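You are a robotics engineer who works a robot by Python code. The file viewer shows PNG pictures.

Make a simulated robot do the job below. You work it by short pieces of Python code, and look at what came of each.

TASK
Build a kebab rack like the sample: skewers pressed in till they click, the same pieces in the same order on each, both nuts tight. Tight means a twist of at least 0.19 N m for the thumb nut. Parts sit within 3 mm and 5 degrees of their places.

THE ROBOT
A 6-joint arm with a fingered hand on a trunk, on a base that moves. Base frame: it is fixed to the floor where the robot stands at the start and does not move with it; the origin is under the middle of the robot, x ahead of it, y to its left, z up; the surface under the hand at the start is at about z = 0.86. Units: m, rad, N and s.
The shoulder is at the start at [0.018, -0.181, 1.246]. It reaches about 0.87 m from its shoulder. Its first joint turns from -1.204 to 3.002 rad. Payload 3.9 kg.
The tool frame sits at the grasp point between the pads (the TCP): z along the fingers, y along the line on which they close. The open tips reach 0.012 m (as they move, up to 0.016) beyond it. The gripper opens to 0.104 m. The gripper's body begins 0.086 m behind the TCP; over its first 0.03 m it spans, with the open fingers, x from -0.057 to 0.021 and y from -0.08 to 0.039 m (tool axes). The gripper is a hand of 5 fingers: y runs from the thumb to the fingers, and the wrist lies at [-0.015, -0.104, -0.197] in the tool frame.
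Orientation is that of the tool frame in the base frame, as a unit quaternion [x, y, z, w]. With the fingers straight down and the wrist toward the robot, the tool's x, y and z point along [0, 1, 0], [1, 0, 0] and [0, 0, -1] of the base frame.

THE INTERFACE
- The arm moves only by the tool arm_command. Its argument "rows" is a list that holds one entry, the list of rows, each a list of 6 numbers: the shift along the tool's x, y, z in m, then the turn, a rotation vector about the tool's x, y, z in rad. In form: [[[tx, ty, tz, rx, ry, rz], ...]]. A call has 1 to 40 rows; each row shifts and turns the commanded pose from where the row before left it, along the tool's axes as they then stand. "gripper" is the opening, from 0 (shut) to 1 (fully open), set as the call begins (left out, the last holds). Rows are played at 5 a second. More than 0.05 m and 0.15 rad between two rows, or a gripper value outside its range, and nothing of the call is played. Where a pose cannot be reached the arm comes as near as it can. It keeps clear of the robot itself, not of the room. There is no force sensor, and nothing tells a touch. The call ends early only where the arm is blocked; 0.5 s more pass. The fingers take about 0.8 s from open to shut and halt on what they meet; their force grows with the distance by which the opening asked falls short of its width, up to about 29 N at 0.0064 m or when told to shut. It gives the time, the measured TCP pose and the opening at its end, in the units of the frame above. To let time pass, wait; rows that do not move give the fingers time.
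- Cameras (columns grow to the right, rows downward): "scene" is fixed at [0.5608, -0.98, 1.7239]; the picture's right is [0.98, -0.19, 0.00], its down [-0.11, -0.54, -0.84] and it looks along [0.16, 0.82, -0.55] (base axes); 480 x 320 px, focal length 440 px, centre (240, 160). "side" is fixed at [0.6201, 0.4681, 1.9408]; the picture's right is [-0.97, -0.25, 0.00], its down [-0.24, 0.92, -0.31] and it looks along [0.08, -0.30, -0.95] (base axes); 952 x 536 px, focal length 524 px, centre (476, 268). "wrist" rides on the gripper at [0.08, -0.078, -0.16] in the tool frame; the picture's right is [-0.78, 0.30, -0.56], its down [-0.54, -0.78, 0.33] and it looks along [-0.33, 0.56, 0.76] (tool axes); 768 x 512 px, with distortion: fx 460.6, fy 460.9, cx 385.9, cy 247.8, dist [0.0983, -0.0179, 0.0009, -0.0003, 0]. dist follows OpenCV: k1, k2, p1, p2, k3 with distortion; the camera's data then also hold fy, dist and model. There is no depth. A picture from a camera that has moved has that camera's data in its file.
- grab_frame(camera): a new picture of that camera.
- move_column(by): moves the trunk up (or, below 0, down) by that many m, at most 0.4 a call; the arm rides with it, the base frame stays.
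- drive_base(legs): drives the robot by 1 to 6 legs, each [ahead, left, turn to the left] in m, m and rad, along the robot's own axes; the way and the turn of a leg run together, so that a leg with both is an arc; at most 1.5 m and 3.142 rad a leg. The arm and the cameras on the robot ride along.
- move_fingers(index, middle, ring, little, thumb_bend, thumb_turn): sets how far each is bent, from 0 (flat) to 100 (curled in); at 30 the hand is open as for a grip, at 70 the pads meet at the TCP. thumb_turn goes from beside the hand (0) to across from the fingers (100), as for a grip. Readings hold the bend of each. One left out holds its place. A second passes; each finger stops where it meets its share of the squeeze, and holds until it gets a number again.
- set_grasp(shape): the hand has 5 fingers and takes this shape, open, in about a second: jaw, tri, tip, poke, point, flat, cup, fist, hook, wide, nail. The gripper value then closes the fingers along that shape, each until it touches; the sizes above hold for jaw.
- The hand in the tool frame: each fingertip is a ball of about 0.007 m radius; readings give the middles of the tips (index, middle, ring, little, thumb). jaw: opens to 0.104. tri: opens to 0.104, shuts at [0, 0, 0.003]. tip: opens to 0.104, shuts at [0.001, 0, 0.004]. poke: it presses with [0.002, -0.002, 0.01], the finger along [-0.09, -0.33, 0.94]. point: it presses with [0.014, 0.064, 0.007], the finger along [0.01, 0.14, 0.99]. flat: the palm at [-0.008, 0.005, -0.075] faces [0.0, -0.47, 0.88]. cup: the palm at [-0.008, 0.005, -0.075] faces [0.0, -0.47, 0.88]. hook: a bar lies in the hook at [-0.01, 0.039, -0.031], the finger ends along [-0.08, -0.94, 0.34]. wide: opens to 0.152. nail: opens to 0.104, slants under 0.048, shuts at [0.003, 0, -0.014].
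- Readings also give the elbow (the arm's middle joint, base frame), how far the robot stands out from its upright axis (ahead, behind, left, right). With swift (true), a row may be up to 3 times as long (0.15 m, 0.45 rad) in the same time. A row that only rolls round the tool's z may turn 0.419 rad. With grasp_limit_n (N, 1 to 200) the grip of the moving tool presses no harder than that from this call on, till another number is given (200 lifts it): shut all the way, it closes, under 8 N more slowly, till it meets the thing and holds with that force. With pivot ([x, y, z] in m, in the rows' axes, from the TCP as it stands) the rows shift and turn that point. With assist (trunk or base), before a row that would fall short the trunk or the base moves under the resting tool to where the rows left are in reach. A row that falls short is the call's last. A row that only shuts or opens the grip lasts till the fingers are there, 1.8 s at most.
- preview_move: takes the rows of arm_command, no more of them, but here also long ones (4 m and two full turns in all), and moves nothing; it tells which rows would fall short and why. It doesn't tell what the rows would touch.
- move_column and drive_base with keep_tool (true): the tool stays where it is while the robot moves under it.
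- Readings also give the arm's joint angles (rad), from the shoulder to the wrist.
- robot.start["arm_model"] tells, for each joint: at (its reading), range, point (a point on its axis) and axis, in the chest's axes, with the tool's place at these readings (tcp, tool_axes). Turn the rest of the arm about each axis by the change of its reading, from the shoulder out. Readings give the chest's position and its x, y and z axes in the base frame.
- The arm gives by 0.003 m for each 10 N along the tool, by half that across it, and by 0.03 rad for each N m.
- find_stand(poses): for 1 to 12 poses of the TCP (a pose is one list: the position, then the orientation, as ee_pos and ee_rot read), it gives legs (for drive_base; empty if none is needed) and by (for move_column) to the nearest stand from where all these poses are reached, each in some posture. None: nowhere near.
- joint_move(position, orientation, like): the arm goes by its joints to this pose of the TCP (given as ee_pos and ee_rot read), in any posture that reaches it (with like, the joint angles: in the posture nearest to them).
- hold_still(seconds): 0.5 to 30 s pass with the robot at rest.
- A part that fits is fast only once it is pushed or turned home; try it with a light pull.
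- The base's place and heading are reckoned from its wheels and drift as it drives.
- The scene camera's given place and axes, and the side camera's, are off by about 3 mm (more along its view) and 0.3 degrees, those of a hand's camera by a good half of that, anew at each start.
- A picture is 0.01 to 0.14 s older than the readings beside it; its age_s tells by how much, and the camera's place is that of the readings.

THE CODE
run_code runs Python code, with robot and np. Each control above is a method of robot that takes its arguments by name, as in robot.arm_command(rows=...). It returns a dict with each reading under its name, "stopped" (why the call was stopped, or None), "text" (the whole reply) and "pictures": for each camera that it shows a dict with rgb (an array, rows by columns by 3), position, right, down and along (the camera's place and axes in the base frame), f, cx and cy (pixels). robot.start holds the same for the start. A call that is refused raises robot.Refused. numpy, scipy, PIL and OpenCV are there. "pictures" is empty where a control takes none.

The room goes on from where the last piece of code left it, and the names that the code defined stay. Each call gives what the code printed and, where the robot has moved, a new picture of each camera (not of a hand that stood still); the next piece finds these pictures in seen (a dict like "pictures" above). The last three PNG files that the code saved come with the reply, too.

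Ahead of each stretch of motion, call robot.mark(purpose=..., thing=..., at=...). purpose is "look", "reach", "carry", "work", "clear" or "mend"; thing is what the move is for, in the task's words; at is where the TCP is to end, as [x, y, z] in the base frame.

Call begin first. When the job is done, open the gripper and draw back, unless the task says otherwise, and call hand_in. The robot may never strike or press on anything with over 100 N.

Request:
begin()

```text
The code runs in /workdir/runs/start0.
time_s: 0.0
ee_pos: [0.48, -0.3115, 1.0655]
ee_rot: [0.707, 0.707, 0.0, 0.0]
gripper_width: 0.1036
shape: jaw
bend: [30.0, 30.0, 30.0, 30.0, 30.0, 97.0]
fingertips: [[0.0063, 0.0576, 0.0029], [-0.0114, 0.0585, 0.0045], [-0.028, 0.0594, 0.0003], [-0.0433, 0.0565, -0.0191], [0.0003, -0.0592, 0.0019]]
joint angles: [-0.377, 2.241, 0.0, 2.222, 0.937, -0.501, 1.435]
elbow: [0.1261, -0.4401, 1.4224]
trunk travel left (down, up): [-0.35, 0.107]
robot x, y, heading: [-0.0011, -0.0003, -0.001]
stands out: [0.556, 0.284, 0.284, 0.526]
chest position: [-0.0211, -0.004, 1.2466]
chest axes: [[0.9995, 0.0001, -0.0325], [0.0, 1.0, 0.0034], [0.0325, -0.0034, 0.9995]]
at 0 s; pictures: scene, wrist, side
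```

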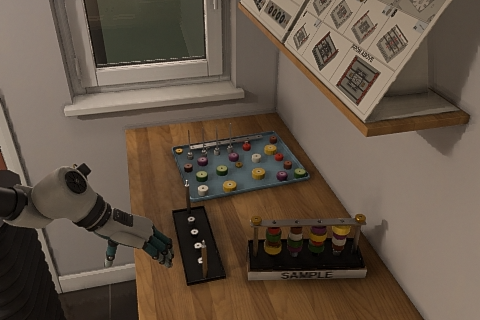

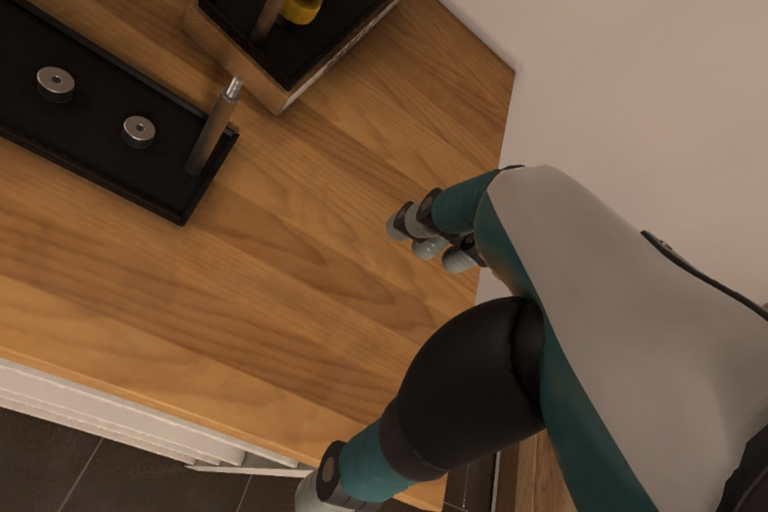

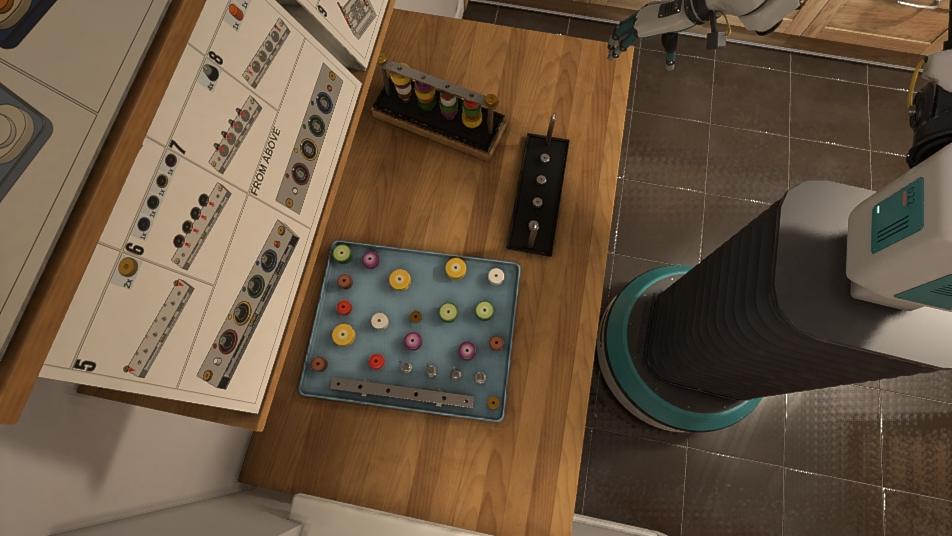

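```python
import numpy as np, cv2
from PIL import Image
print(robot.start.keys())
print(robot.start['arm_model'])
for k,v in robot.start['pictures'].items():
    print(k,{a:b for a,b in v.items() if a!='rgb'})
P0=robot.start['pictures']
def crop(img,x0,y0,x1,y1,s,name):
    c=img[y0:y1,x0:x1]
    c=cv2.resize(c,None,fx=s,fy=s,interpolation=cv2.INTER_CUBIC)
    Image.fromarray(c).save(name)
crop(P0['side']['rgb'],290,230,530,430,5,'a.png')
crop(P0['side']['rgb'],360,40,590,270,5,'b.png')
crop(P0['scene']['rgb'],160,120,380,300,6,'c.png')
```

```text
dict_keys(['stopped', 'text', 'time_s', 'ee_pos', 'ee_rot', 'gripper_width', 'shape', 'bend', 'fingertips', 'joint angles', 'elbow', 'trunk travel left (down, up)', 'robot x, y, heading', 'stands out', 'chest position', 'chest axes', 'pictures', 'arm_model'])
{'at': [-0.37751, 2.241, 0.0, 2.22215, 0.93689, -0.50143, 1.43449], 'range': [[-1.15192, 2.96706], [-0.40143, 2.56563], [0.0, 0.0], [0.03491, 2.51327], [-2.86234, 2.86234], [-2.00713, 2.00713], [-3.00197, 3.00197]], 'point': [[0.039, -0.1074, 0.0014], [0.039, -0.1771, 0.0017], [0.0617, -0.2547, 0.0593], [0.1424, -0.4358, 0.1827], [0.2229, -0.4086, 0.1273], [0.3944, -0.3193, 0.0329], [0.4289, -0.3195, -0.0099]], 'axis': [[-0.0001, -1.0, 0.0034], [-0.9298, 0.0013, 0.368], [0.0, 0.0, 0.0], [0.2884, 0.6236, 0.7266], [0.6009, 0.4729, -0.6444], [0.7715, -0.1322, 0.6224], [0.6275, -0.0042, -0.7786]], 'slides': [False, False, False, False, False, False, False], 'tcp': [0.5052, -0.3053, -0.1609], 'tool_axes': [[-0.0003, 1.0, -0.0056], [0.9995, 0.0005, 0.0325], [0.0325, -0.0055, -0.9995]]}
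scene {'position': array([ 0.5608, -0.98  ,  1.7239]), 'right': array([ 0.9812, -0.193 ,  0.    ]), 'down': array([-0.1056, -0.537 , -0.837 ]), 'along': array([ 0.1616,  0.8212, -0.5473]), 'f': 439.6, 'cx': 240.0, 'cy': 160.0, 'age_s': 0.034}
wrist {'position': array([ 0.4009, -0.2329,  1.2254]), 'right': array([ 0.2971, -0.776 ,  0.5564]), 'down': array([-0.7769, -0.5352, -0.3316]), 'along': array([ 0.5551, -0.3338, -0.7618]), 'f': 460.6, 'cx': 385.9, 'cy': 247.8, 'fy': 460.9, 'dist': array([ 0.0983, -0.0179,  0.0009, -0.0003,  0.    ]), 'model': 'radial', 'age_s': 0.03}
side {'position': array([0.6201, 0.4681, 1.9408]), 'right': array([-0.9678, -0.2517,  0.    ]), 'down': array([-0.2397,  0.9214, -0.306 ]), 'along': array([ 0.077 , -0.2961, -0.952 ]), 'f': 524.2, 'cx': 476.0, 'cy': 268.0, 'age_s': 0.027}
at 0 s; pictures: a.png, b.png, c.png
```

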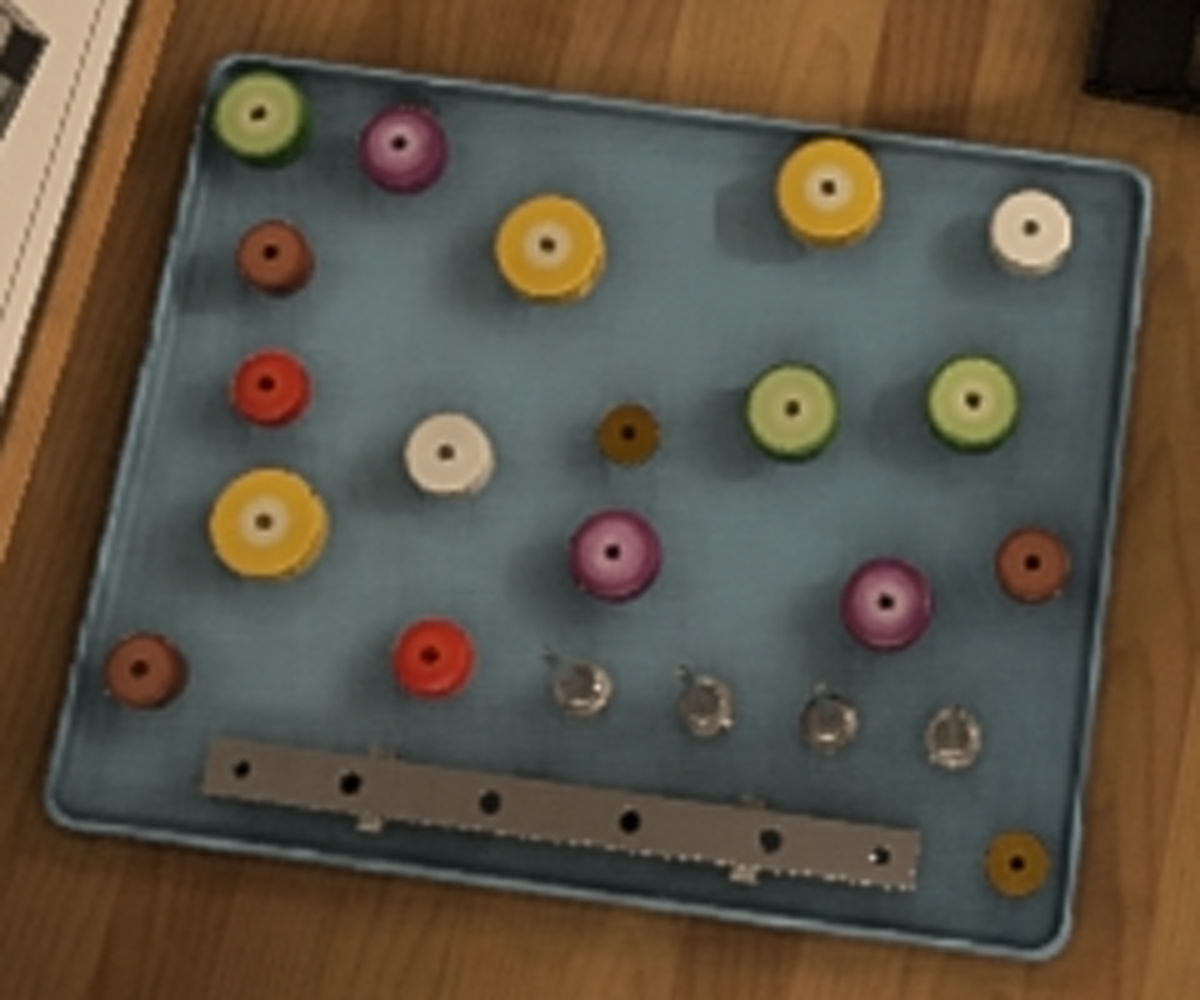

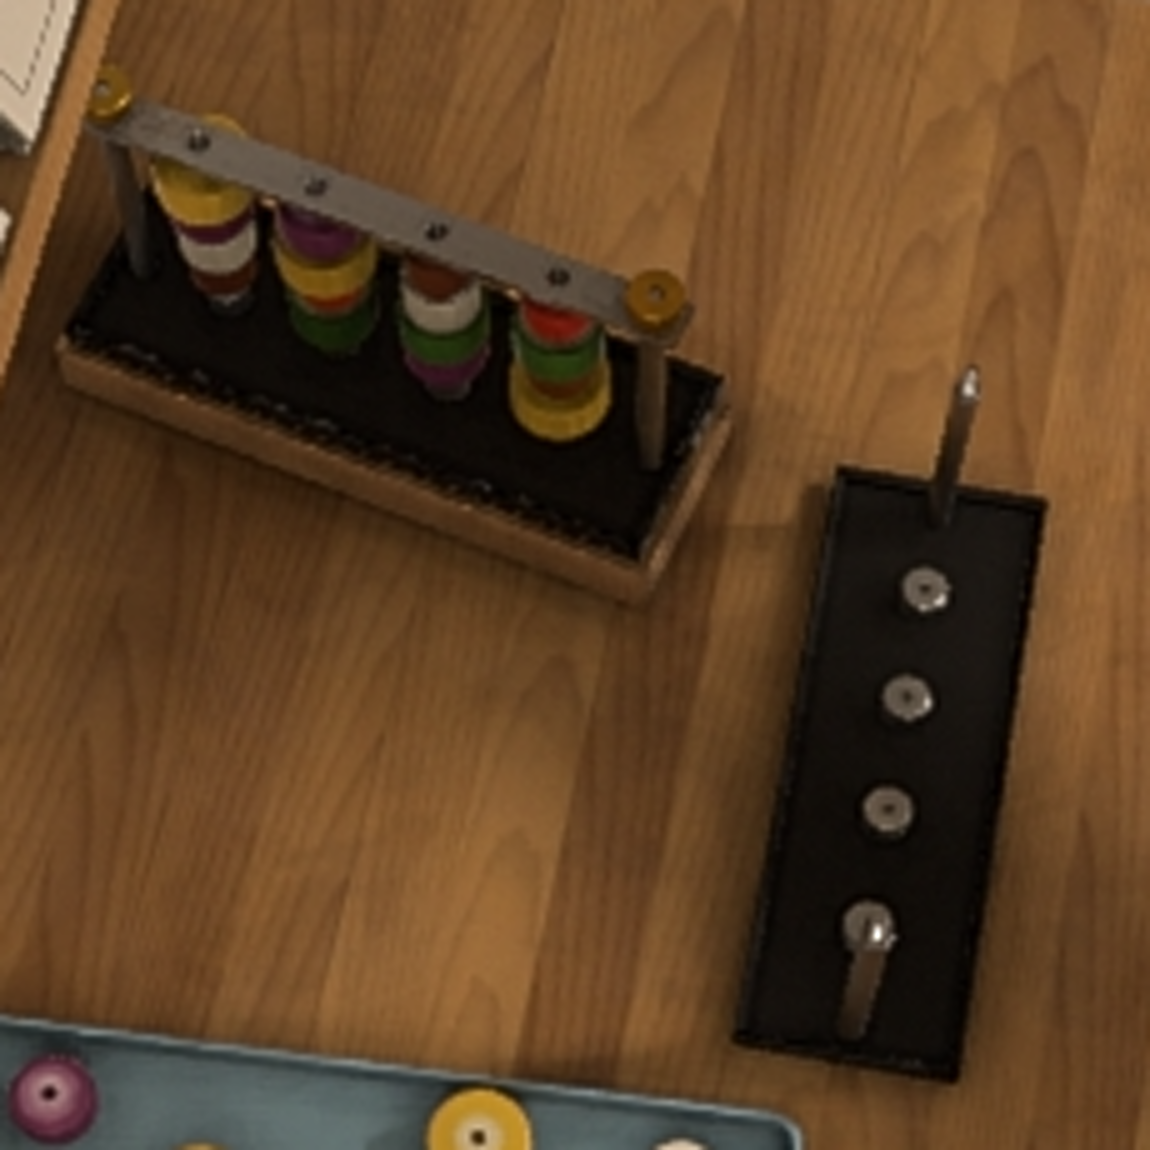

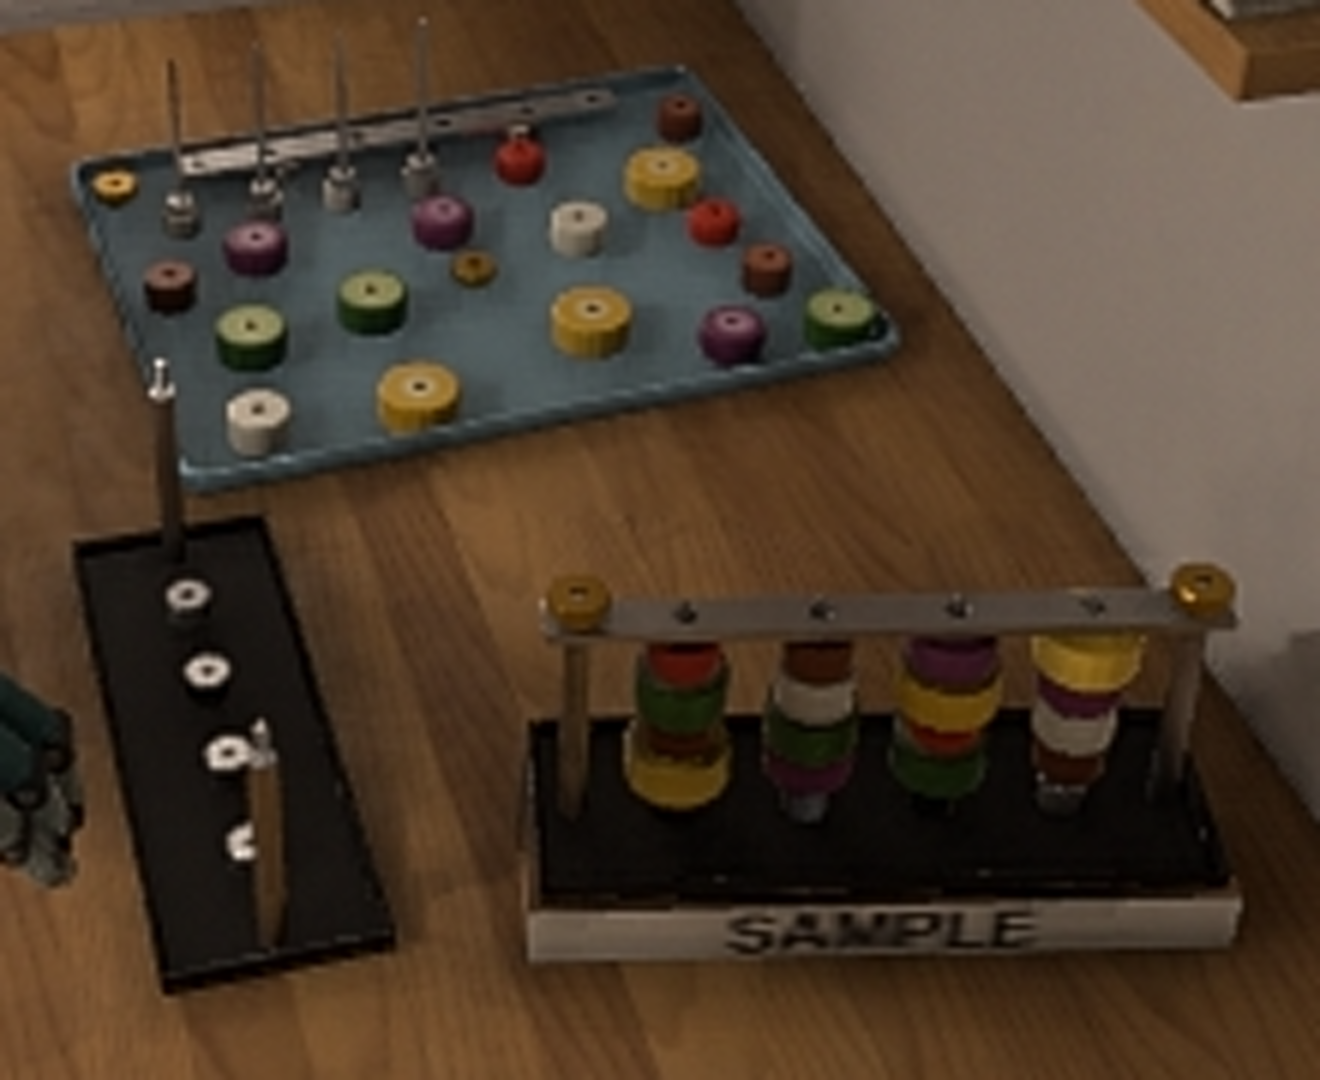

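```python
side=P0['side']['rgb']; scene=P0['scene']['rgb']
c=side[0:430,30:400]
c=cv2.resize(c,None,fx=3.5,fy=3.5,interpolation=cv2.INTER_CUBIC)
Image.fromarray(c).rotate(-65,expand=True,resample=Image.BICUBIC).save('a.png')
crop(scene,230,0,480,140,6,'b.png')
crop(scene,240,205,375,290,10,'c.png')
```

```text
at 0 s; pictures: a.png, b.png, c.png
```

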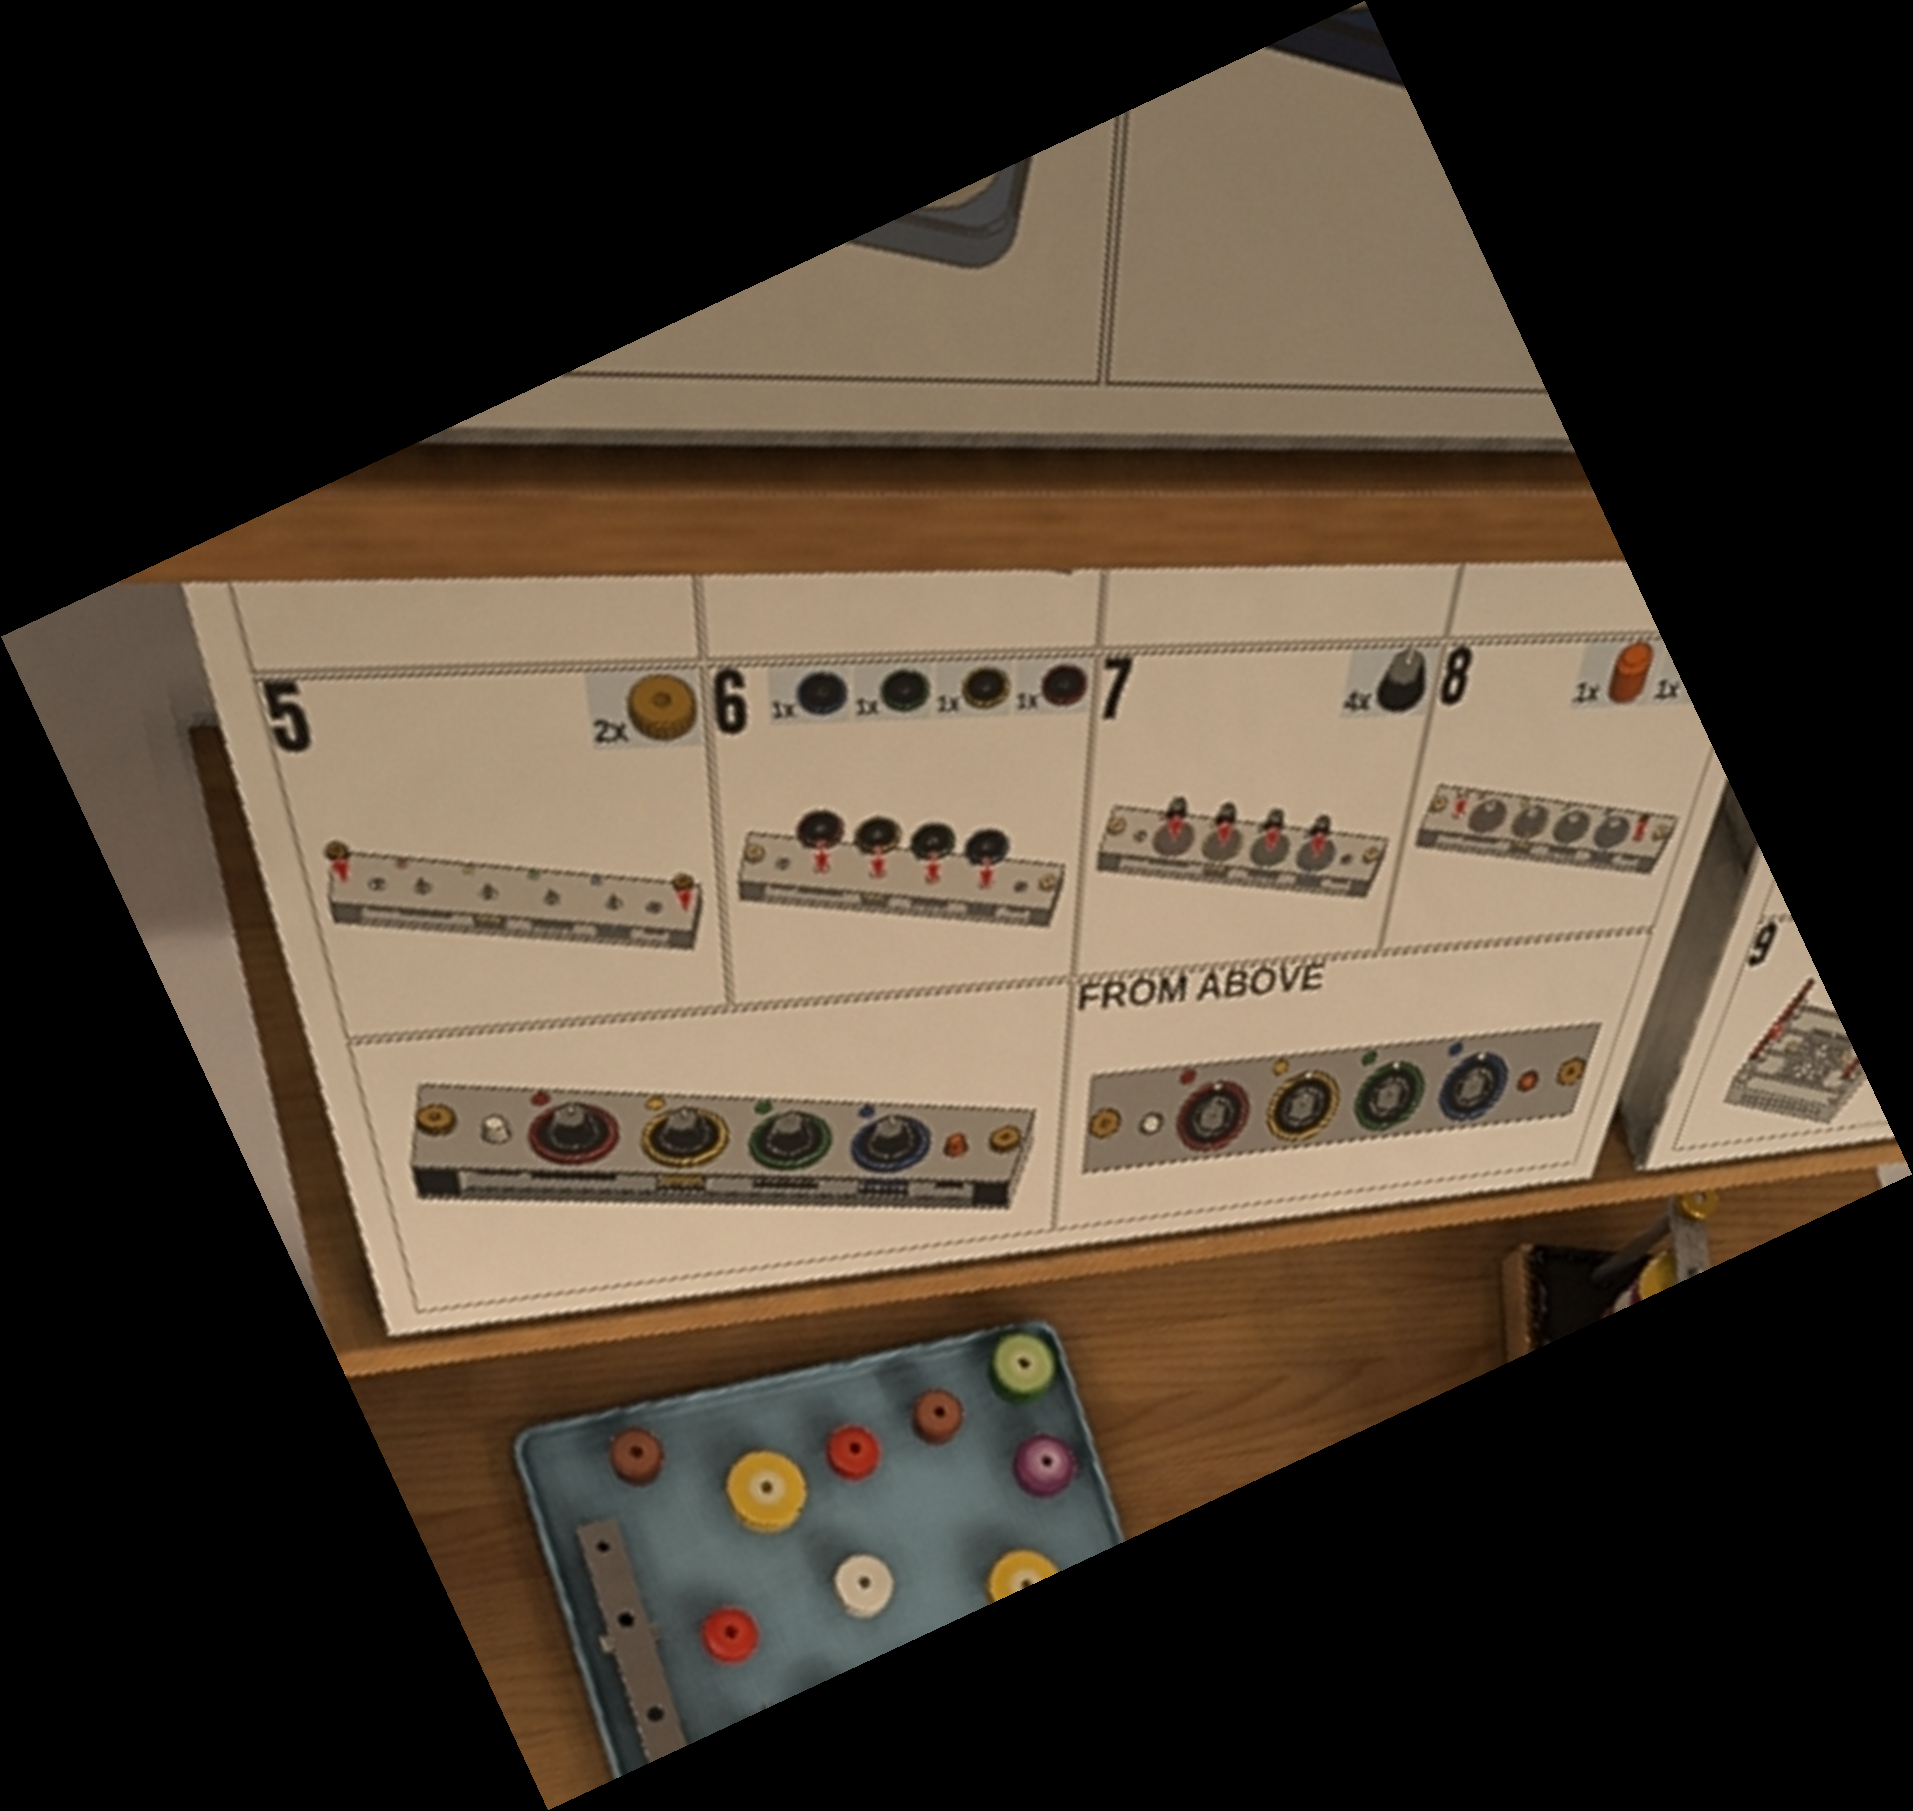

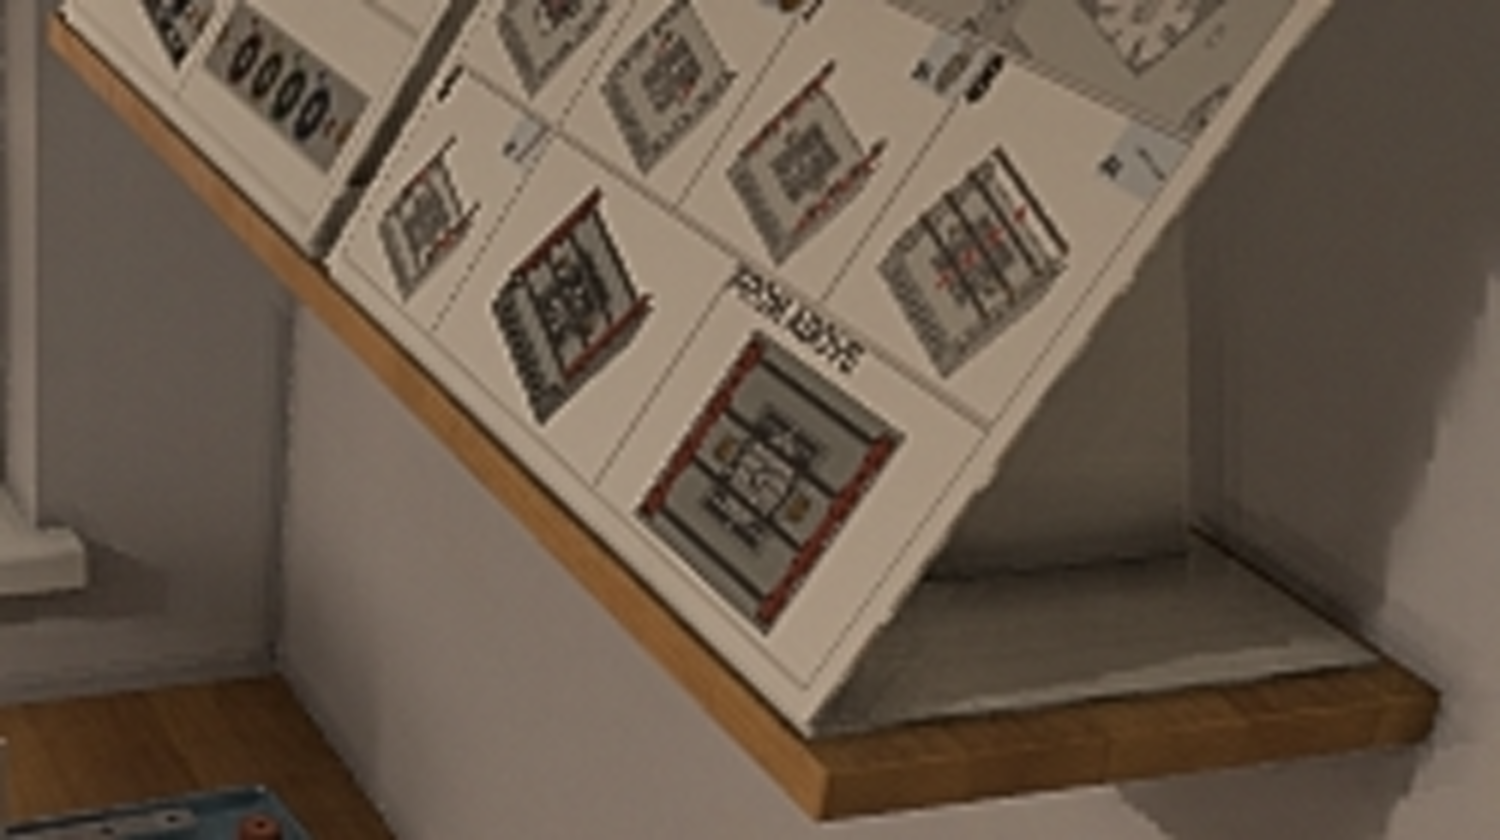

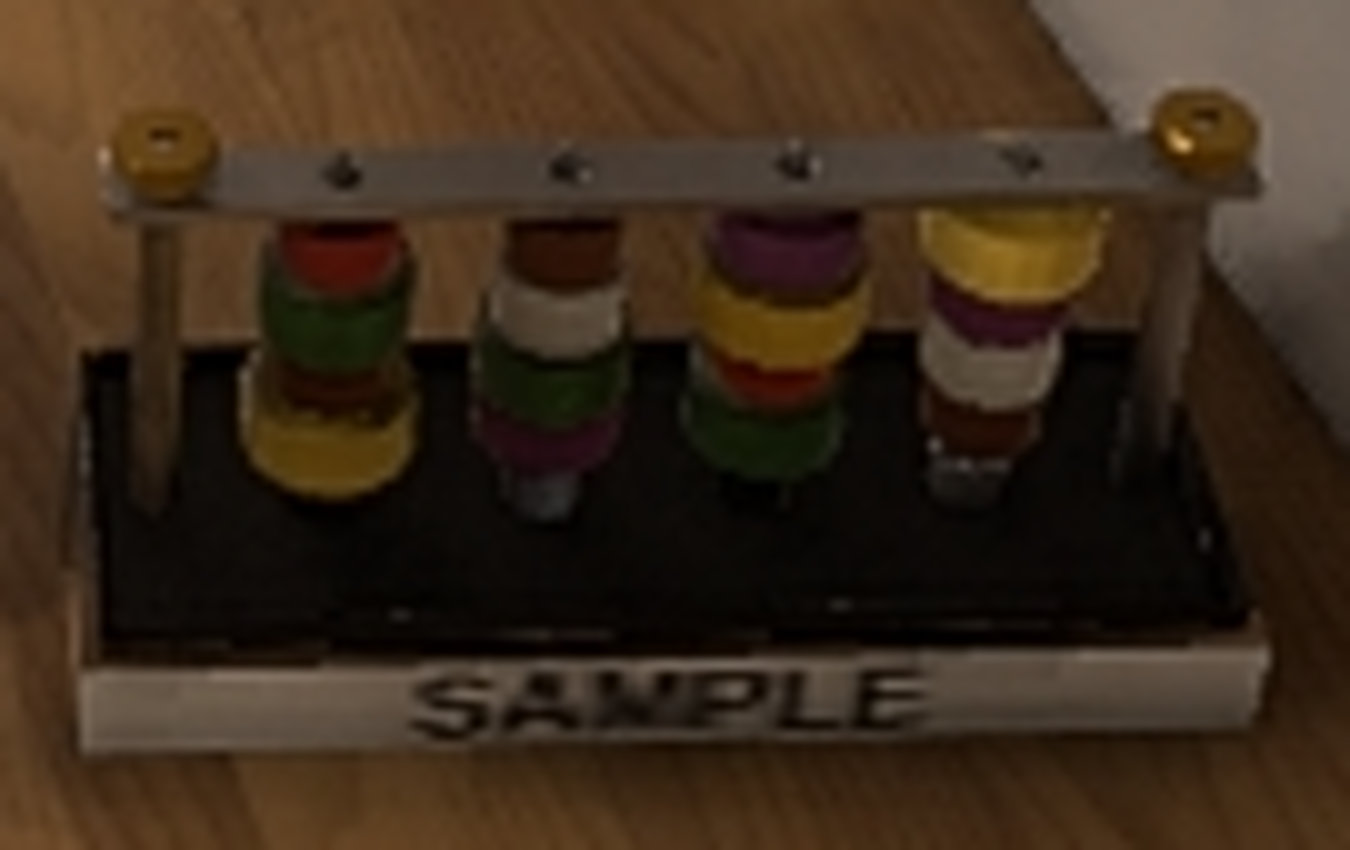

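```python
from scipy.spatial.transform import Rotation as Rot
from scipy.optimize import least_squares
np.set_printoptions(precision=4,suppress=True,linewidth=160)
def camR(c): return np.array([c['right'],c['down'],c['along']])
def ray(c,u,v):
    if 'dist' in c:
        K=np.array([[c['f'],0,c['cx']],[0,c['fy'],c['cy']],[0,0,1]])
        n=cv2.undistortPoints(np.array([[[u,v]]],float),K,np.array(c['dist']))[0,0]
    else: n=np.array([(u-c['cx'])/c['f'],(v-c['cy'])/c['f']])
    d=camR(c).T@np.array([n[0],n[1],1]); return np.array(c['position']),d/np.linalg.norm(d)
def proj(c,p):
    p=np.atleast_2d(p); q=(p-c['position'])@camR(c).T
    x=q[:,0]/q[:,2]; y=q[:,1]/q[:,2]
    if 'dist' in c:
        k1,k2,p1,p2,k3=c['dist']; r2=x*x+y*y; s=1+k1*r2+k2*r2*r2+k3*r2**3
        x,y=x*s+2*p1*x*y+p2*(r2+2*x*x), y*s+p1*(r2+2*y*y)+2*p2*x*y
    o=np.stack([c['f']*x+c['cx'],c.get('fy',c['f'])*y+c['cy']],1)
    return o[0] if len(o)==1 else o
def onz(c,u,v,z):
    o,d=ray(c,u,v); return o+d*(z-o[2])/d[2]
def tri(obs):
    A=np.zeros((3,3));b=np.zeros(3)
    for c,u,v in obs:
        o,d=ray(c,u,v); M=np.eye(3)-np.outer(d,d); A+=M;b+=M@o
    p=np.linalg.solve(A,b)
    return p,[np.round(proj(c,p)-[u,v],1) for c,u,v in obs]
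S=P0['side'];C=P0['scene'];W0=P0['wrist']
def sa(x,y): return (S,290+(x+.5)/5-.5,230+(y+.5)/5-.5)
def sb(x,y): return (S,360+(x+.5)/5-.5,40+(y+.5)/5-.5)
def sc(x,y): return (C,160+(x+.5)/6-.5,120+(y+.5)/6-.5)
pts={'g1':(sa(258,114),sc(838,309)),'p1':(sa(399,143),sc(731,321)),'b1':(sa(270,252),sc(768,256)),'y1':(sa(547,244),sc(592,309)),
'y2':(sa(828,187),sc(419,386)),'w1':(sa(1030,228),sc(258,408)),'r1':(sa(267,384),sc(715,209)),'w2':(sa(446,452),sc(578,215)),
'n1':(sa(628,432),sc(474,263)),'g2':(sa(792,408),sc(371,289)),'g3':(sa(973,400),sc(251,326)),'y3':(sa(264,521),sc(662,165)),
'p2':(sa(613,552),sc(444,209)),'p3':(sa(886,602),sc(255,237)),'b2':(sa(1032,562),sc(170,274)),'b3':(sa(139,668),sc(680,105)),
'r2':(sa(430,655),sc(520,147)),'n2':(sa(1017,863),sc(115,183)),
'barL':(sa(881,856),sc(197,163)),'barR':(sa(241,769),sc(592,99)),
'sk4tip':(sa(548,655),sc(423,20)),'sk3tip':(sa(682,671),sc(339,33)),'sk2tip':(sa(820,688),sc(256,46)),'sk1tip':(sa(957,708),sc(172,60)),
'sk4c':(sa(580,686),sc(421,160)),'sk1c':(sa(953,736),sc(180,200)),
'so1':(sb(925,589),sc(246,841)),'so2':(sb(907,696),sc(227,752)),'so3':(sb(888,809),sc(207,670)),'so4':(sb(868,925),sc(188,594)),
'post0':(sb(971,372),sc(261,722)),'post1':(sb(876,928),sc(160,362)),
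'snutA':(sb(657,293),sc(578,592)),'snutB':(sb(103,90),sc(1204,580)),'sA':(sb(558,276),sc(685,613)),'sD':(sb(198,141),sc(1093,605)),
'base00':(sb(1046,500),sc(165,980)),'base10':(sb(838,468),sc(394,934)),'base01':(sb(957,1078),sc(75,543)),'base11':(sb(735,1040),sc(264,518)),
}
F0={}
for k,o in pts.items():
    p,e=tri(o); F0[k]=p; print(k,p,e)
# shelf edge, table
print('table', [onz(S,u,v,0.86) for u,v in [(635,50),(575,530),(240,482),(395,10)]])
print('shelf corner', tri([(S,262,430),(C,238,3)]))
```

```text
g1 [0.993  0.1777 0.8823] [array([0.4, 0.2]), array([ 0.3, -0.1])]
p1 [0.93   0.1755 0.884 ] [array([0.4, 0.2]), array([ 0.3, -0.1])]
b1 [0.9682 0.2351 0.8836] [array([0.1, 0. ]), array([ 0.1, -0. ])]
y1 [0.8564 0.2024 0.8835] [array([0.1, 0.1]), array([ 0.1, -0. ])]
y2 [0.7484 0.1484 0.8842] [array([0.1, 0.1]), array([ 0.1, -0. ])]
w1 [0.6612 0.1447 0.8848] [array([0.2, 0.1]), array([0.2, 0. ])]
r1 [0.9511 0.2894 0.8839] [array([-0.1, -0. ]), array([-0.,  0.])]
w2 [0.8701 0.2982 0.8843] [array([0.1, 0.1]), array([ 0.1, -0. ])]
n1 [0.8017 0.27   0.8772] [array([-0.,  0.]), array([0., 0.])]
g2 [0.7377 0.2446 0.8844] [array([0.1, 0.1]), array([0.1, 0. ])]
g3 [0.6665 0.2224 0.8837] [array([0., 0.]), array([0., 0.])]
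y3 [0.9331 0.344  0.8839] [array([0.1, 0.1]), array([ 0.1, -0. ])]
p2 [0.7928 0.3203 0.8839] [array([-0.3, -0.1]), array([-0.1,  0.1])]
p3 [0.6798 0.3121 0.8837] [array([0., 0.]), array([0.1, 0. ])]
b2 [0.627  0.2817 0.8845] [array([-0.1, -0. ]), array([-0.,  0.])]
b3 [0.9624 0.4129 0.8835] [array([0.1, 0. ]), array([0.1, 0. ])]
r2 [0.8513 0.3788 0.8855] [array([-0.2, -0. ]), array([-0.1,  0. ])]
n2 [0.6042 0.3975 0.8777] [array([-0.1, -0. ]), array([-0.1,  0. ])]
barL [0.6559 0.4085 0.8793] [array([0.2, 0.1]), array([0.1, 0. ])]
barR [0.9115 0.44   0.8781] [array([-0.,  0.]), array([0., 0.])]
sk4tip [0.7901 0.376  0.9814] [array([-0.9, -0.3]), array([-0.4,  0.1])]
sk3tip [0.7401 0.3694 0.9818] [array([-0.3, -0.1]), array([-0.1,  0. ])]
sk2tip [0.6903 0.3627 0.9821] [array([-0.4, -0.1]), array([-0.2,  0. ])]
sk1tip [0.6407 0.357  0.9813] [array([-0.6, -0.2]), array([-0.3,  0. ])]
sk4c [0.7893 0.3755 0.8855] [array([-0.,  0.]), array([0., 0.])]
sk1c [0.6404 0.3571 0.8861] [array([-0.,  0.]), array([0., 0.])]
so1 [ 0.6195 -0.1583  0.8786] [array([0.7, 0.2]), array([ 0.7, -0.1])]
so2 [ 0.6166 -0.1029  0.8792] [array([0.4, 0.1]), array([ 0.3, -0. ])]
so3 [ 0.6132 -0.0466  0.8788] [array([0.2, 0.1]), array([0.2, 0. ])]
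so4 [0.6098 0.0097 0.8784] [array([0.1, 0. ]), array([0.1, 0. ])]
post0 [ 0.6242 -0.2004  0.9868] [array([0.1, 0. ]), array([0.1, 0. ])]
post1 [0.6075 0.0561 0.9849] [array([0.1, 0. ]), array([0.1, 0. ])]
snutA [ 0.7573 -0.183   1.0179] [array([0., 0.]), array([0.1, 0. ])]
snutB [ 1.0109 -0.2234  1.0161] [array([-0.2, -0.1]), array([-0.1,  0.1])]
sA [ 0.8013 -0.1897  1.0051] [array([0.1, 0.1]), array([ 0.2, -0. ])]
sD [ 0.9676 -0.2168  1.0047] [array([0.1, 0.1]), array([ 0.2, -0. ])]
base00 [ 0.5764 -0.2225  0.8714] [array([0.1, 0. ]), array([0.2, 0. ])]
base10 [ 0.6737 -0.2153  0.8704] [array([0.2, 0.1]), array([ 0.2, -0. ])]
base01 [0.5576 0.0669 0.8721] [array([-0.2, -0. ]), array([-0.1,  0. ])]
base11 [0.6542 0.0727 0.8685] [array([-0.,  0.]), array([0., 0.])]
table [array([ 0.4669, -0.5221,  0.86  ]), array([0.3994, 0.5824, 0.86  ]), array([1.0365, 0.6622, 0.86  ]), array([ 1.0847, -0.4904,  0.86  ])]
shelf corner (array([0.8459, 0.519 , 1.3557]), [array([-2.8, -1. ]), array([-0.8,  0.4])])
at 0 s; pictures: none, as the robot has not moved
```

```python
def Rdown(yaw=0.0):
    R0=np.array([[0,1,0],[1,0,0],[0,0,-1.]]).T
    return Rot.from_euler('z',yaw).as_matrix()@R0
def pose(p,R): return list(map(float,p))+list(map(float,Rot.from_matrix(R).as_quat()))
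def fs(ps):
    try:
        r=robot.find_stand(poses=ps); return r['text']
    except Exception as e: return 'ERR '+str(e)
for k in ['g1','b3','y3','y1','sk4c','sk1c','n2','so1','so4']:
    p=F0[k].copy(); p[2]=0.878
    print(k,fs([pose(p,Rdown())]))
allp=[pose([*F0[k][:2],0.878],Rdown()) for k in ['g1','b3','n2','w1','so1']]+[pose([*F0[k][:2],1.03],Rdown()) for k in ['post0','post1']]
print(fs(allp))
allp=[pose([*F0[k][:2],0.89],Rdown()) for k in ['sk4c','sk1c','so1','so4']]+[pose([*F0[k][:2],1.03],Rdown()) for k in ['post0','post1']]
print(fs(allp))
```

```text
g1 legs: [[0.15, 0.075, 0.0], [0.0, 0.0, 1.047]]
by: -0.2
b3 legs: [[0.15, 0.075, 0.0], [0.0, 0.0, 1.047]]
by: -0.3
y3 legs: [[0.15, 0.075, 0.0], [0.0, 0.0, 1.047]]
by: -0.3
y1 legs: [[0.15, 0.075, 0.0], [0.0, 0.0, 0.524]]
by: -0.2
sk4c legs: [[0.075, 0.225, 0.0], [0.0, 0.0, 0.524]]
by: -0.2
sk1c legs: [[0.075, 0.15, 0.0], [0.0, 0.0, 0.524]]
by: 0.0
n2 legs: [[0.075, 0.225, 0.0], [0.0, 0.0, 0.524]]
by: 0.0
so1 legs: []
by: -0.1
so4 legs: [[0.0, 0.15, 0.0]]
by: 0.0
legs: None
by: None
legs: None
by: None
at 0 s; pictures: scene, wrist, side
```

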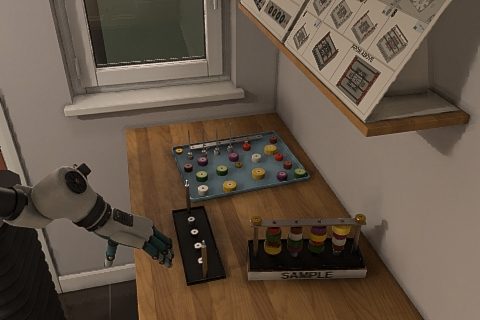

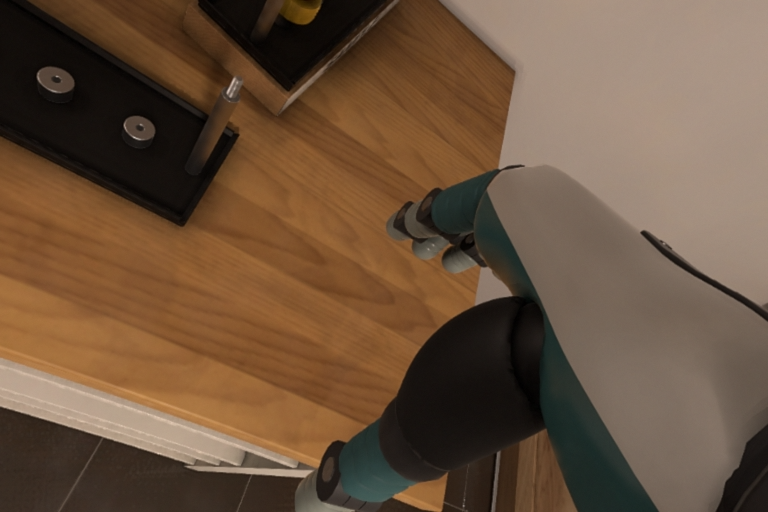

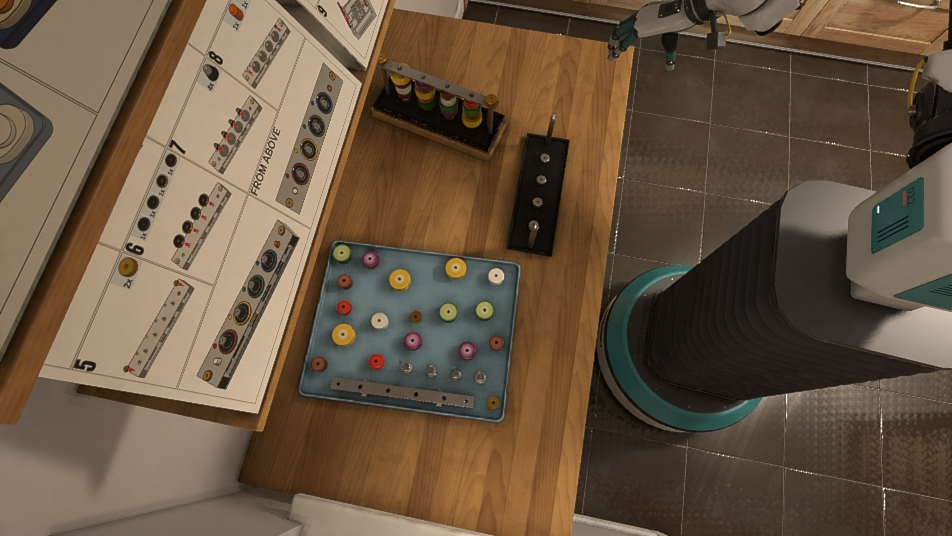

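```python
AM=robot.start['arm_model']
Q0=np.array(AM['at']); RNG=np.array(AM['range']); JP=np.array(AM['point']); JA=np.array(AM['axis'])
TCP0=np.array(AM['tcp']); TA0=np.array(AM['tool_axes']).T
IDX=[0,1,3,4,5,6]
JA=np.array([a/np.linalg.norm(a) if np.linalg.norm(a)>0 else a for a in JA])
def rod(a,t):
    K=np.array([[0,-a[2],a[1]],[a[2],0,-a[0]],[-a[1],a[0],0]]); return np.eye(3)+np.sin(t)*K+(1-np.cos(t))*K@K
def fk(q):
    R=np.eye(3);t=np.zeros(3);pts=[];ax=[]
    for i in IDX:
        pts.append(R@JP[i]+t);ax.append(R@JA[i])
        Ri=rod(JA[i],q[i]-Q0[i]); ti=JP[i]-Ri@JP[i]
        t=R@ti+t;R=R@Ri
    return R@TCP0+t,R@TA0,np.array(pts),np.array(ax)
def ik(p,R,q,it=40):
    q=np.array(q,float)
    for _ in range(it):
        pp,RR,pts,ax=fk(q)
        e=np.r_[p-pp,0.3*Rot.from_matrix(R@RR.T).as_rotvec()]
        if np.linalg.norm(e)<2e-4: return q,True
        J=np.vstack([np.cross(ax,pp-pts).T,0.3*ax.T])
        d=J.T@np.linalg.solve(J@J.T+1e-4*np.eye(6),e)
        m=np.abs(d).max()
        if m>0.4:d*=0.4/m
        q[IDX]+=d; q=np.clip(q,RNG[:,0],RNG[:,1])
    return q,False
CH0=np.array(robot.start['chest position']); CA0=np.array(robot.start['chest axes']).T
print(CH0+CA0@fk(Q0)[0], robot.start['ee_pos'], (CH0+fk(Q0)[2]@CA0.T))
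def chest(bx,by,h,dz):
    Rz=Rot.from_euler('z',h).as_matrix()
    return Rz@(CH0+[0,0,dz])+[bx,by,0],Rz@CA0
def ikw(p,R,ch,q=Q0):
    q,ok=ik(ch[1].T@(np.array(p)-ch[0]),ch[1].T@R,q)
    return q,ok
def margin(q): return min(np.min((q-RNG[:,0])[IDX]),np.min((RNG[:,1]-q)[IDX]))
for uv,z in [((600,340),0.05),((600,340),0.15),((607,340),0.2),((680,432),0.1),((680,265),0.1),((650,345),0.3)]:
    print(uv,z,onz(S,*uv,z))
ch=chest(0.12,0.1,0.6,-0.15)
for k in ['g1','b3','n2','w1','sk1c','sk4c','so1','so4']:
    out=[]
    for yaw in range(-90,120,15):
        q,ok=ikw([*F0[k][:2],0.88],Rdown(np.radians(yaw)),ch)
        if ok: out.append((yaw,round(margin(q),2)))
    print(k,out)
```

```text
[ 0.4786 -0.3087  1.0683] [0.48, -0.3115, 1.0655] [[ 0.0179 -0.1114  1.2464]
 [ 0.0179 -0.1811  1.2464]
 [ 0.1272 -0.4404  1.4231]
 [ 0.2058 -0.413   1.3652]
 [ 0.3742 -0.3234  1.2656]
 [ 0.4073 -0.3234  1.2217]]
(600, 340) 0.05 [0.2685 0.0323 0.05  ]
(600, 340) 0.15 [0.2871 0.0554 0.15  ]
(607, 340) 0.2 [0.2737 0.061  0.2   ]
(680, 432) 0.1 [-0.0381  0.2822  0.1   ]
(680, 265) 0.1 [ 0.0423 -0.3055  0.1   ]
(650, 345) 0.3 [0.1602 0.066  0.3   ]
g1 []
b3 []
n2 []
w1 [(15, np.float64(0.05)), (30, np.float64(0.2)), (45, np.float64(0.29)), (60, np.float64(0.3))]
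sk1c []
sk4c []
so1 []
so4 []
at 0 s; pictures: none, as the robot has not moved
```

```python
rng=np.random.default_rng(0)
def ikall(p,R,ch,n=30):
    sols=[]
    for i in range(n):
        s=Q0 if i==0 else rng.uniform(RNG[:,0],RNG[:,1])
        q,ok=ikw(p,R,ch,s)
        if ok and not any(np.abs(q-x).max()<0.05 for x in sols): sols.append(q)
    return sols
import time
t=time.time()
ch=chest(0.15,0.075,1.047,-0.2)
for k in ['g1','so1','so4','sk1c']:
    for q in ikall([*F0[k][:2],0.88],Rdown(0),ch):
        print(k,q,(ch[0]+fk(q)[2]@ch[1].T)[2])
print(time.time()-t)
# pure arm lengths
print(np.linalg.norm(np.diff(fk(Q0)[2],axis=0),axis=1))
for q4 in [0.04,0.3,0.6,1,1.5,2,2.5]:
    q=Q0.copy();q[3]=q4
    pts=fk(q)[2]; print(q4,np.linalg.norm(pts[4]-pts[1]))
```

```text
g1 [-0.7621  2.261   0.      1.1901  1.7703 -0.6561  1.1899] [0.6224 0.0206 1.1728]
g1 [ 1.0448  0.9848  0.      0.8657 -2.8588  1.4407 -2.7891] [0.64   0.0101 0.9749]
g1 [ 1.0299  0.7657  0.      0.9604  0.1    -1.4964  0.5095] [0.6227 0.0728 0.9422]
g1 [-0.8437  2.199   0.      0.7494 -0.9095  0.7421 -2.566 ] [0.6319 0.012  1.1481]
3.545114278793335
[0.0697 0.3322 0.1014 0.2152 0.055 ]
0.04 0.6390355471691549
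0.3 0.6464302898364526
0.6 0.6414630654598291
1 0.6125916491457986
1.5 0.5425656334958268
2 0.4390924886513341
2.5 0.3088882223897655
at 0 s; pictures: none, as the robot has not moved
```

```python
def rodb(a,t):
    K=np.array([[0,-a[2],a[1]],[a[2],0,-a[0]],[-a[1],a[0],0]])
    return np.eye(3)+np.sin(t)[:,None,None]*K+(1-np.cos(t))[:,None,None]*(K@K)
def fkb(q):
    n=len(q);R=np.tile(np.eye(3),(n,1,1));t=np.zeros((n,3));pts=[];ax=[]
    for i in IDX:
        pts.append(R@JP[i]+t);ax.append(R@JA[i])
        Ri=rodb(JA[i],q[:,i]-Q0[i]); ti=JP[i]-Ri@JP[i]
        t=np.einsum('nij,nj->ni',R,ti)+t;R=R@Ri
    return R@TCP0+t,R@TA0,np.stack(pts,1),np.stack(ax,1)
def ikb(p,R,q,it=30):
    q=q.copy()
    for _ in range(it):
        pp,RR,pts,ax=fkb(q)
        e=np.c_[p-pp,0.3*Rot.from_matrix(R@RR.transpose(0,2,1)).as_rotvec()]
        J=np.concatenate([np.cross(ax,pp[:,None]-pts),0.3*ax],2).transpose(0,2,1)
        d=(J.transpose(0,2,1)@np.linalg.solve(J@J.transpose(0,2,1)+1e-4*np.eye(6),e[...,None]))[...,0]
        m=np.abs(d).max(1,keepdims=True); d*=np.minimum(1,0.4/np.maximum(m,1e-9))
        q[:,IDX]+=d; q=np.clip(q,RNG[:,0],RNG[:,1])
    sv=np.linalg.svd(J,compute_uv=False)[:,-1]
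    return q,np.linalg.norm(e,axis=1)<1e-3,sv
def marginb(q): return np.minimum((q-RNG[:,0])[:,IDX].min(1),(RNG[:,1]-q)[:,IDX].min(1))
# table in robot frame relative to shoulder: x,y,z(tcp - shoulder), yaw
xs=np.arange(-0.3,0.80,0.05); ys=np.arange(-0.75,0.55,0.05); zs=np.arange(-0.5,-0.04,0.075); yw=np.radians(np.arange(-150,121,15))
G=np.array(np.meshgrid(xs,ys,zs,yw,indexing='ij')).reshape(4,-1).T
SH=CH0+CA0@JP[1]
Rg=Rot.from_euler('z',G[:,3:4]).as_matrix()@Rdown()
wr=G[:,:3]+Rg@np.array([-0.015,-0.104,-0.197]); dist=np.linalg.norm(wr,axis=1)
sel=(dist>0.29)&(dist<0.66)
print(len(G),sel.sum())
t=time.time()
pg=(G[sel,:3]+SH-CH0)@CA0; RG=CA0.T@Rg[sel]
q,ok,sv=ikb(pg,RG,np.tile(Q0,(sel.sum(),1)),25)
print(time.time()-t,ok.mean())
TAB=np.zeros(len(G)); TAB[sel]=np.where(ok,np.minimum(marginb(q),sv*6),0); TAB=TAB.reshape(len(xs),len(ys),len(zs),len(yw))
QT=np.zeros((len(G),7));QT[sel]=q;QT=QT.reshape(*TAB.shape,7)
import matplotlib; matplotlib.use('Agg'); import matplotlib.pyplot as plt
fig,axs=plt.subplots(3,7,figsize=(20,9))
for i,zi in enumerate([1,3,5]):
    for j,yi in enumerate([2,4,6,8,10,12,14]):
        axs[i,j].imshow(TAB[:,:,zi,yi],origin='lower',extent=[ys[0],ys[-1],xs[0],xs[-1]],vmin=0,vmax=0.4);axs[i,j].invert_xaxis();axs[i,j].set_title(f'z{zs[zi]:.2f} yaw{np.degrees(yw[yi]):.0f}')
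plt.tight_layout();plt.savefig('a.png',dpi=70)
```

```text
76076 43690
17.96747064590454 0.06330968184939345
Traceback (most recent call last):
  File "code7", line 38, in <module>
    import matplotlib; matplotlib.use('Agg'); import matplotlib.pyplot as plt
    ^^^^^^^^^^^^^^^^^
ModuleNotFoundError: No module named 'matplotlib'
at 0 s; pictures: none, as the robot has not moved
```

```python
seeds=[Q0,np.array([1.0,0.7,0,1.2,0.1,-1.4,0.5]),np.array([1.0,0.9,0,1.2,-2.5,1.4,-2.5]),np.array([-0.6,2.2,0,1.3,-1.2,0.7,-2.0]),np.array([1.0,0.9,0,1.2,2.5,1.4,2.5]),np.array([-0.3,1.7,0,1.5,1.2,-0.8,0.8])]
TABS=[];QTS=[]
for s in seeds:
    q,ok,sv=ikb(pg,RG,np.tile(s,(sel.sum(),1)),20)
    T=np.zeros(len(G)); T[sel]=np.where(ok,np.minimum(marginb(q),sv*6),0); TABS.append(T.reshape(TAB.shape))
    QQ=np.zeros((len(G),7));QQ[sel]=q;QTS.append(QQ.reshape(*TAB.shape,7))
    print(ok.mean(), np.percentile(q[ok],[5,50,95],axis=0))
def showtab(T,name):
    rows=[]
    for zi in [0,2,4,6]:
        r=[]
        for yi in range(2,19,2):
            im=cv2.applyColorMap((np.clip(T[::-1,::-1,zi,yi]/0.4,0,1)*255).astype(np.uint8),cv2.COLORMAP_VIRIDIS)[...,::-1]
            im=cv2.resize(im,None,fx=7,fy=7,interpolation=cv2.INTER_NEAREST).copy()
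            cv2.circle(im,(int((ys[-1]/0.05+.5)*7),int((xs[-1]/0.05+.5)*7)),3,(255,0,0),-1)
            cv2.putText(im,f'z{zs[zi]:.2f} y{np.degrees(yw[yi]):.0f}',(2,150),0,0.45,(255,255,255));im[0]=255;im[:,0]=255
            r.append(im)
        rows.append(np.hstack(r))
    Image.fromarray(np.vstack(rows)).save(name)
showtab(np.maximum(TABS[0],TABS[5]),'a.png');showtab(TABS[1],'b.png');showtab(np.max(TABS,0),'c.png')
```

```text
0.060997940032043944 [[-1.0789  0.8067  0.      0.7332  0.0453 -1.8539 -1.9321]
 [-0.4199  1.8177  0.      1.6072  1.3357 -1.0562  1.1713]
 [ 0.6663  2.5143  0.      2.3814  2.3943  0.1342  2.7061]]
0.15623712520027466 [[-0.6417 -0.3286  0.      0.4812 -0.7354 -1.9625 -1.6914]
 [ 0.5342  0.4088  0.      1.2995  0.2837 -1.5289  0.1678]
 [ 1.356   1.3456  0.      2.207   1.839  -0.7742  1.9911]]
0.02810711833371481 [[-0.8125  0.6625  0.      0.5516 -2.8347  0.6154 -2.9421]
 [ 0.1076  1.1365  0.      1.4598 -2.54    1.3729 -2.1904]
 [ 0.884   1.6378  0.      2.177  -1.8862  1.933  -0.5541]]
0.04140535591668574 [[-1.0945  1.2173  0.      0.4561 -2.4984  0.3323 -2.8068]
 [-0.6105  2.1519  0.      1.3416 -1.4213  1.101  -1.4014]
 [ 0.1361  2.5257  0.      2.1022 -0.3495  1.7877  0.6703]]
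0.00016021972991531243 [[ 0.2256 -0.0327  0.      0.4208 -0.3141  1.135   0.0722]
 [ 2.6915  1.3813  0.      2.1649  1.8513  1.6743  1.9643]
 [ 2.9186  1.7898  0.      2.4236  2.8389  1.9111  2.9544]]
0.0875944151979858 [[-1.0222 -0.1908  0.      0.7001 -0.2462 -1.9379 -1.9412]
 [-0.2463  1.1997  0.      1.6229  1.131  -1.2466  0.4602]
 [ 0.7221  2.471   0.      2.361   2.3235 -0.3244  2.5392]]
at 0 s; pictures: a.png, b.png, c.png
```

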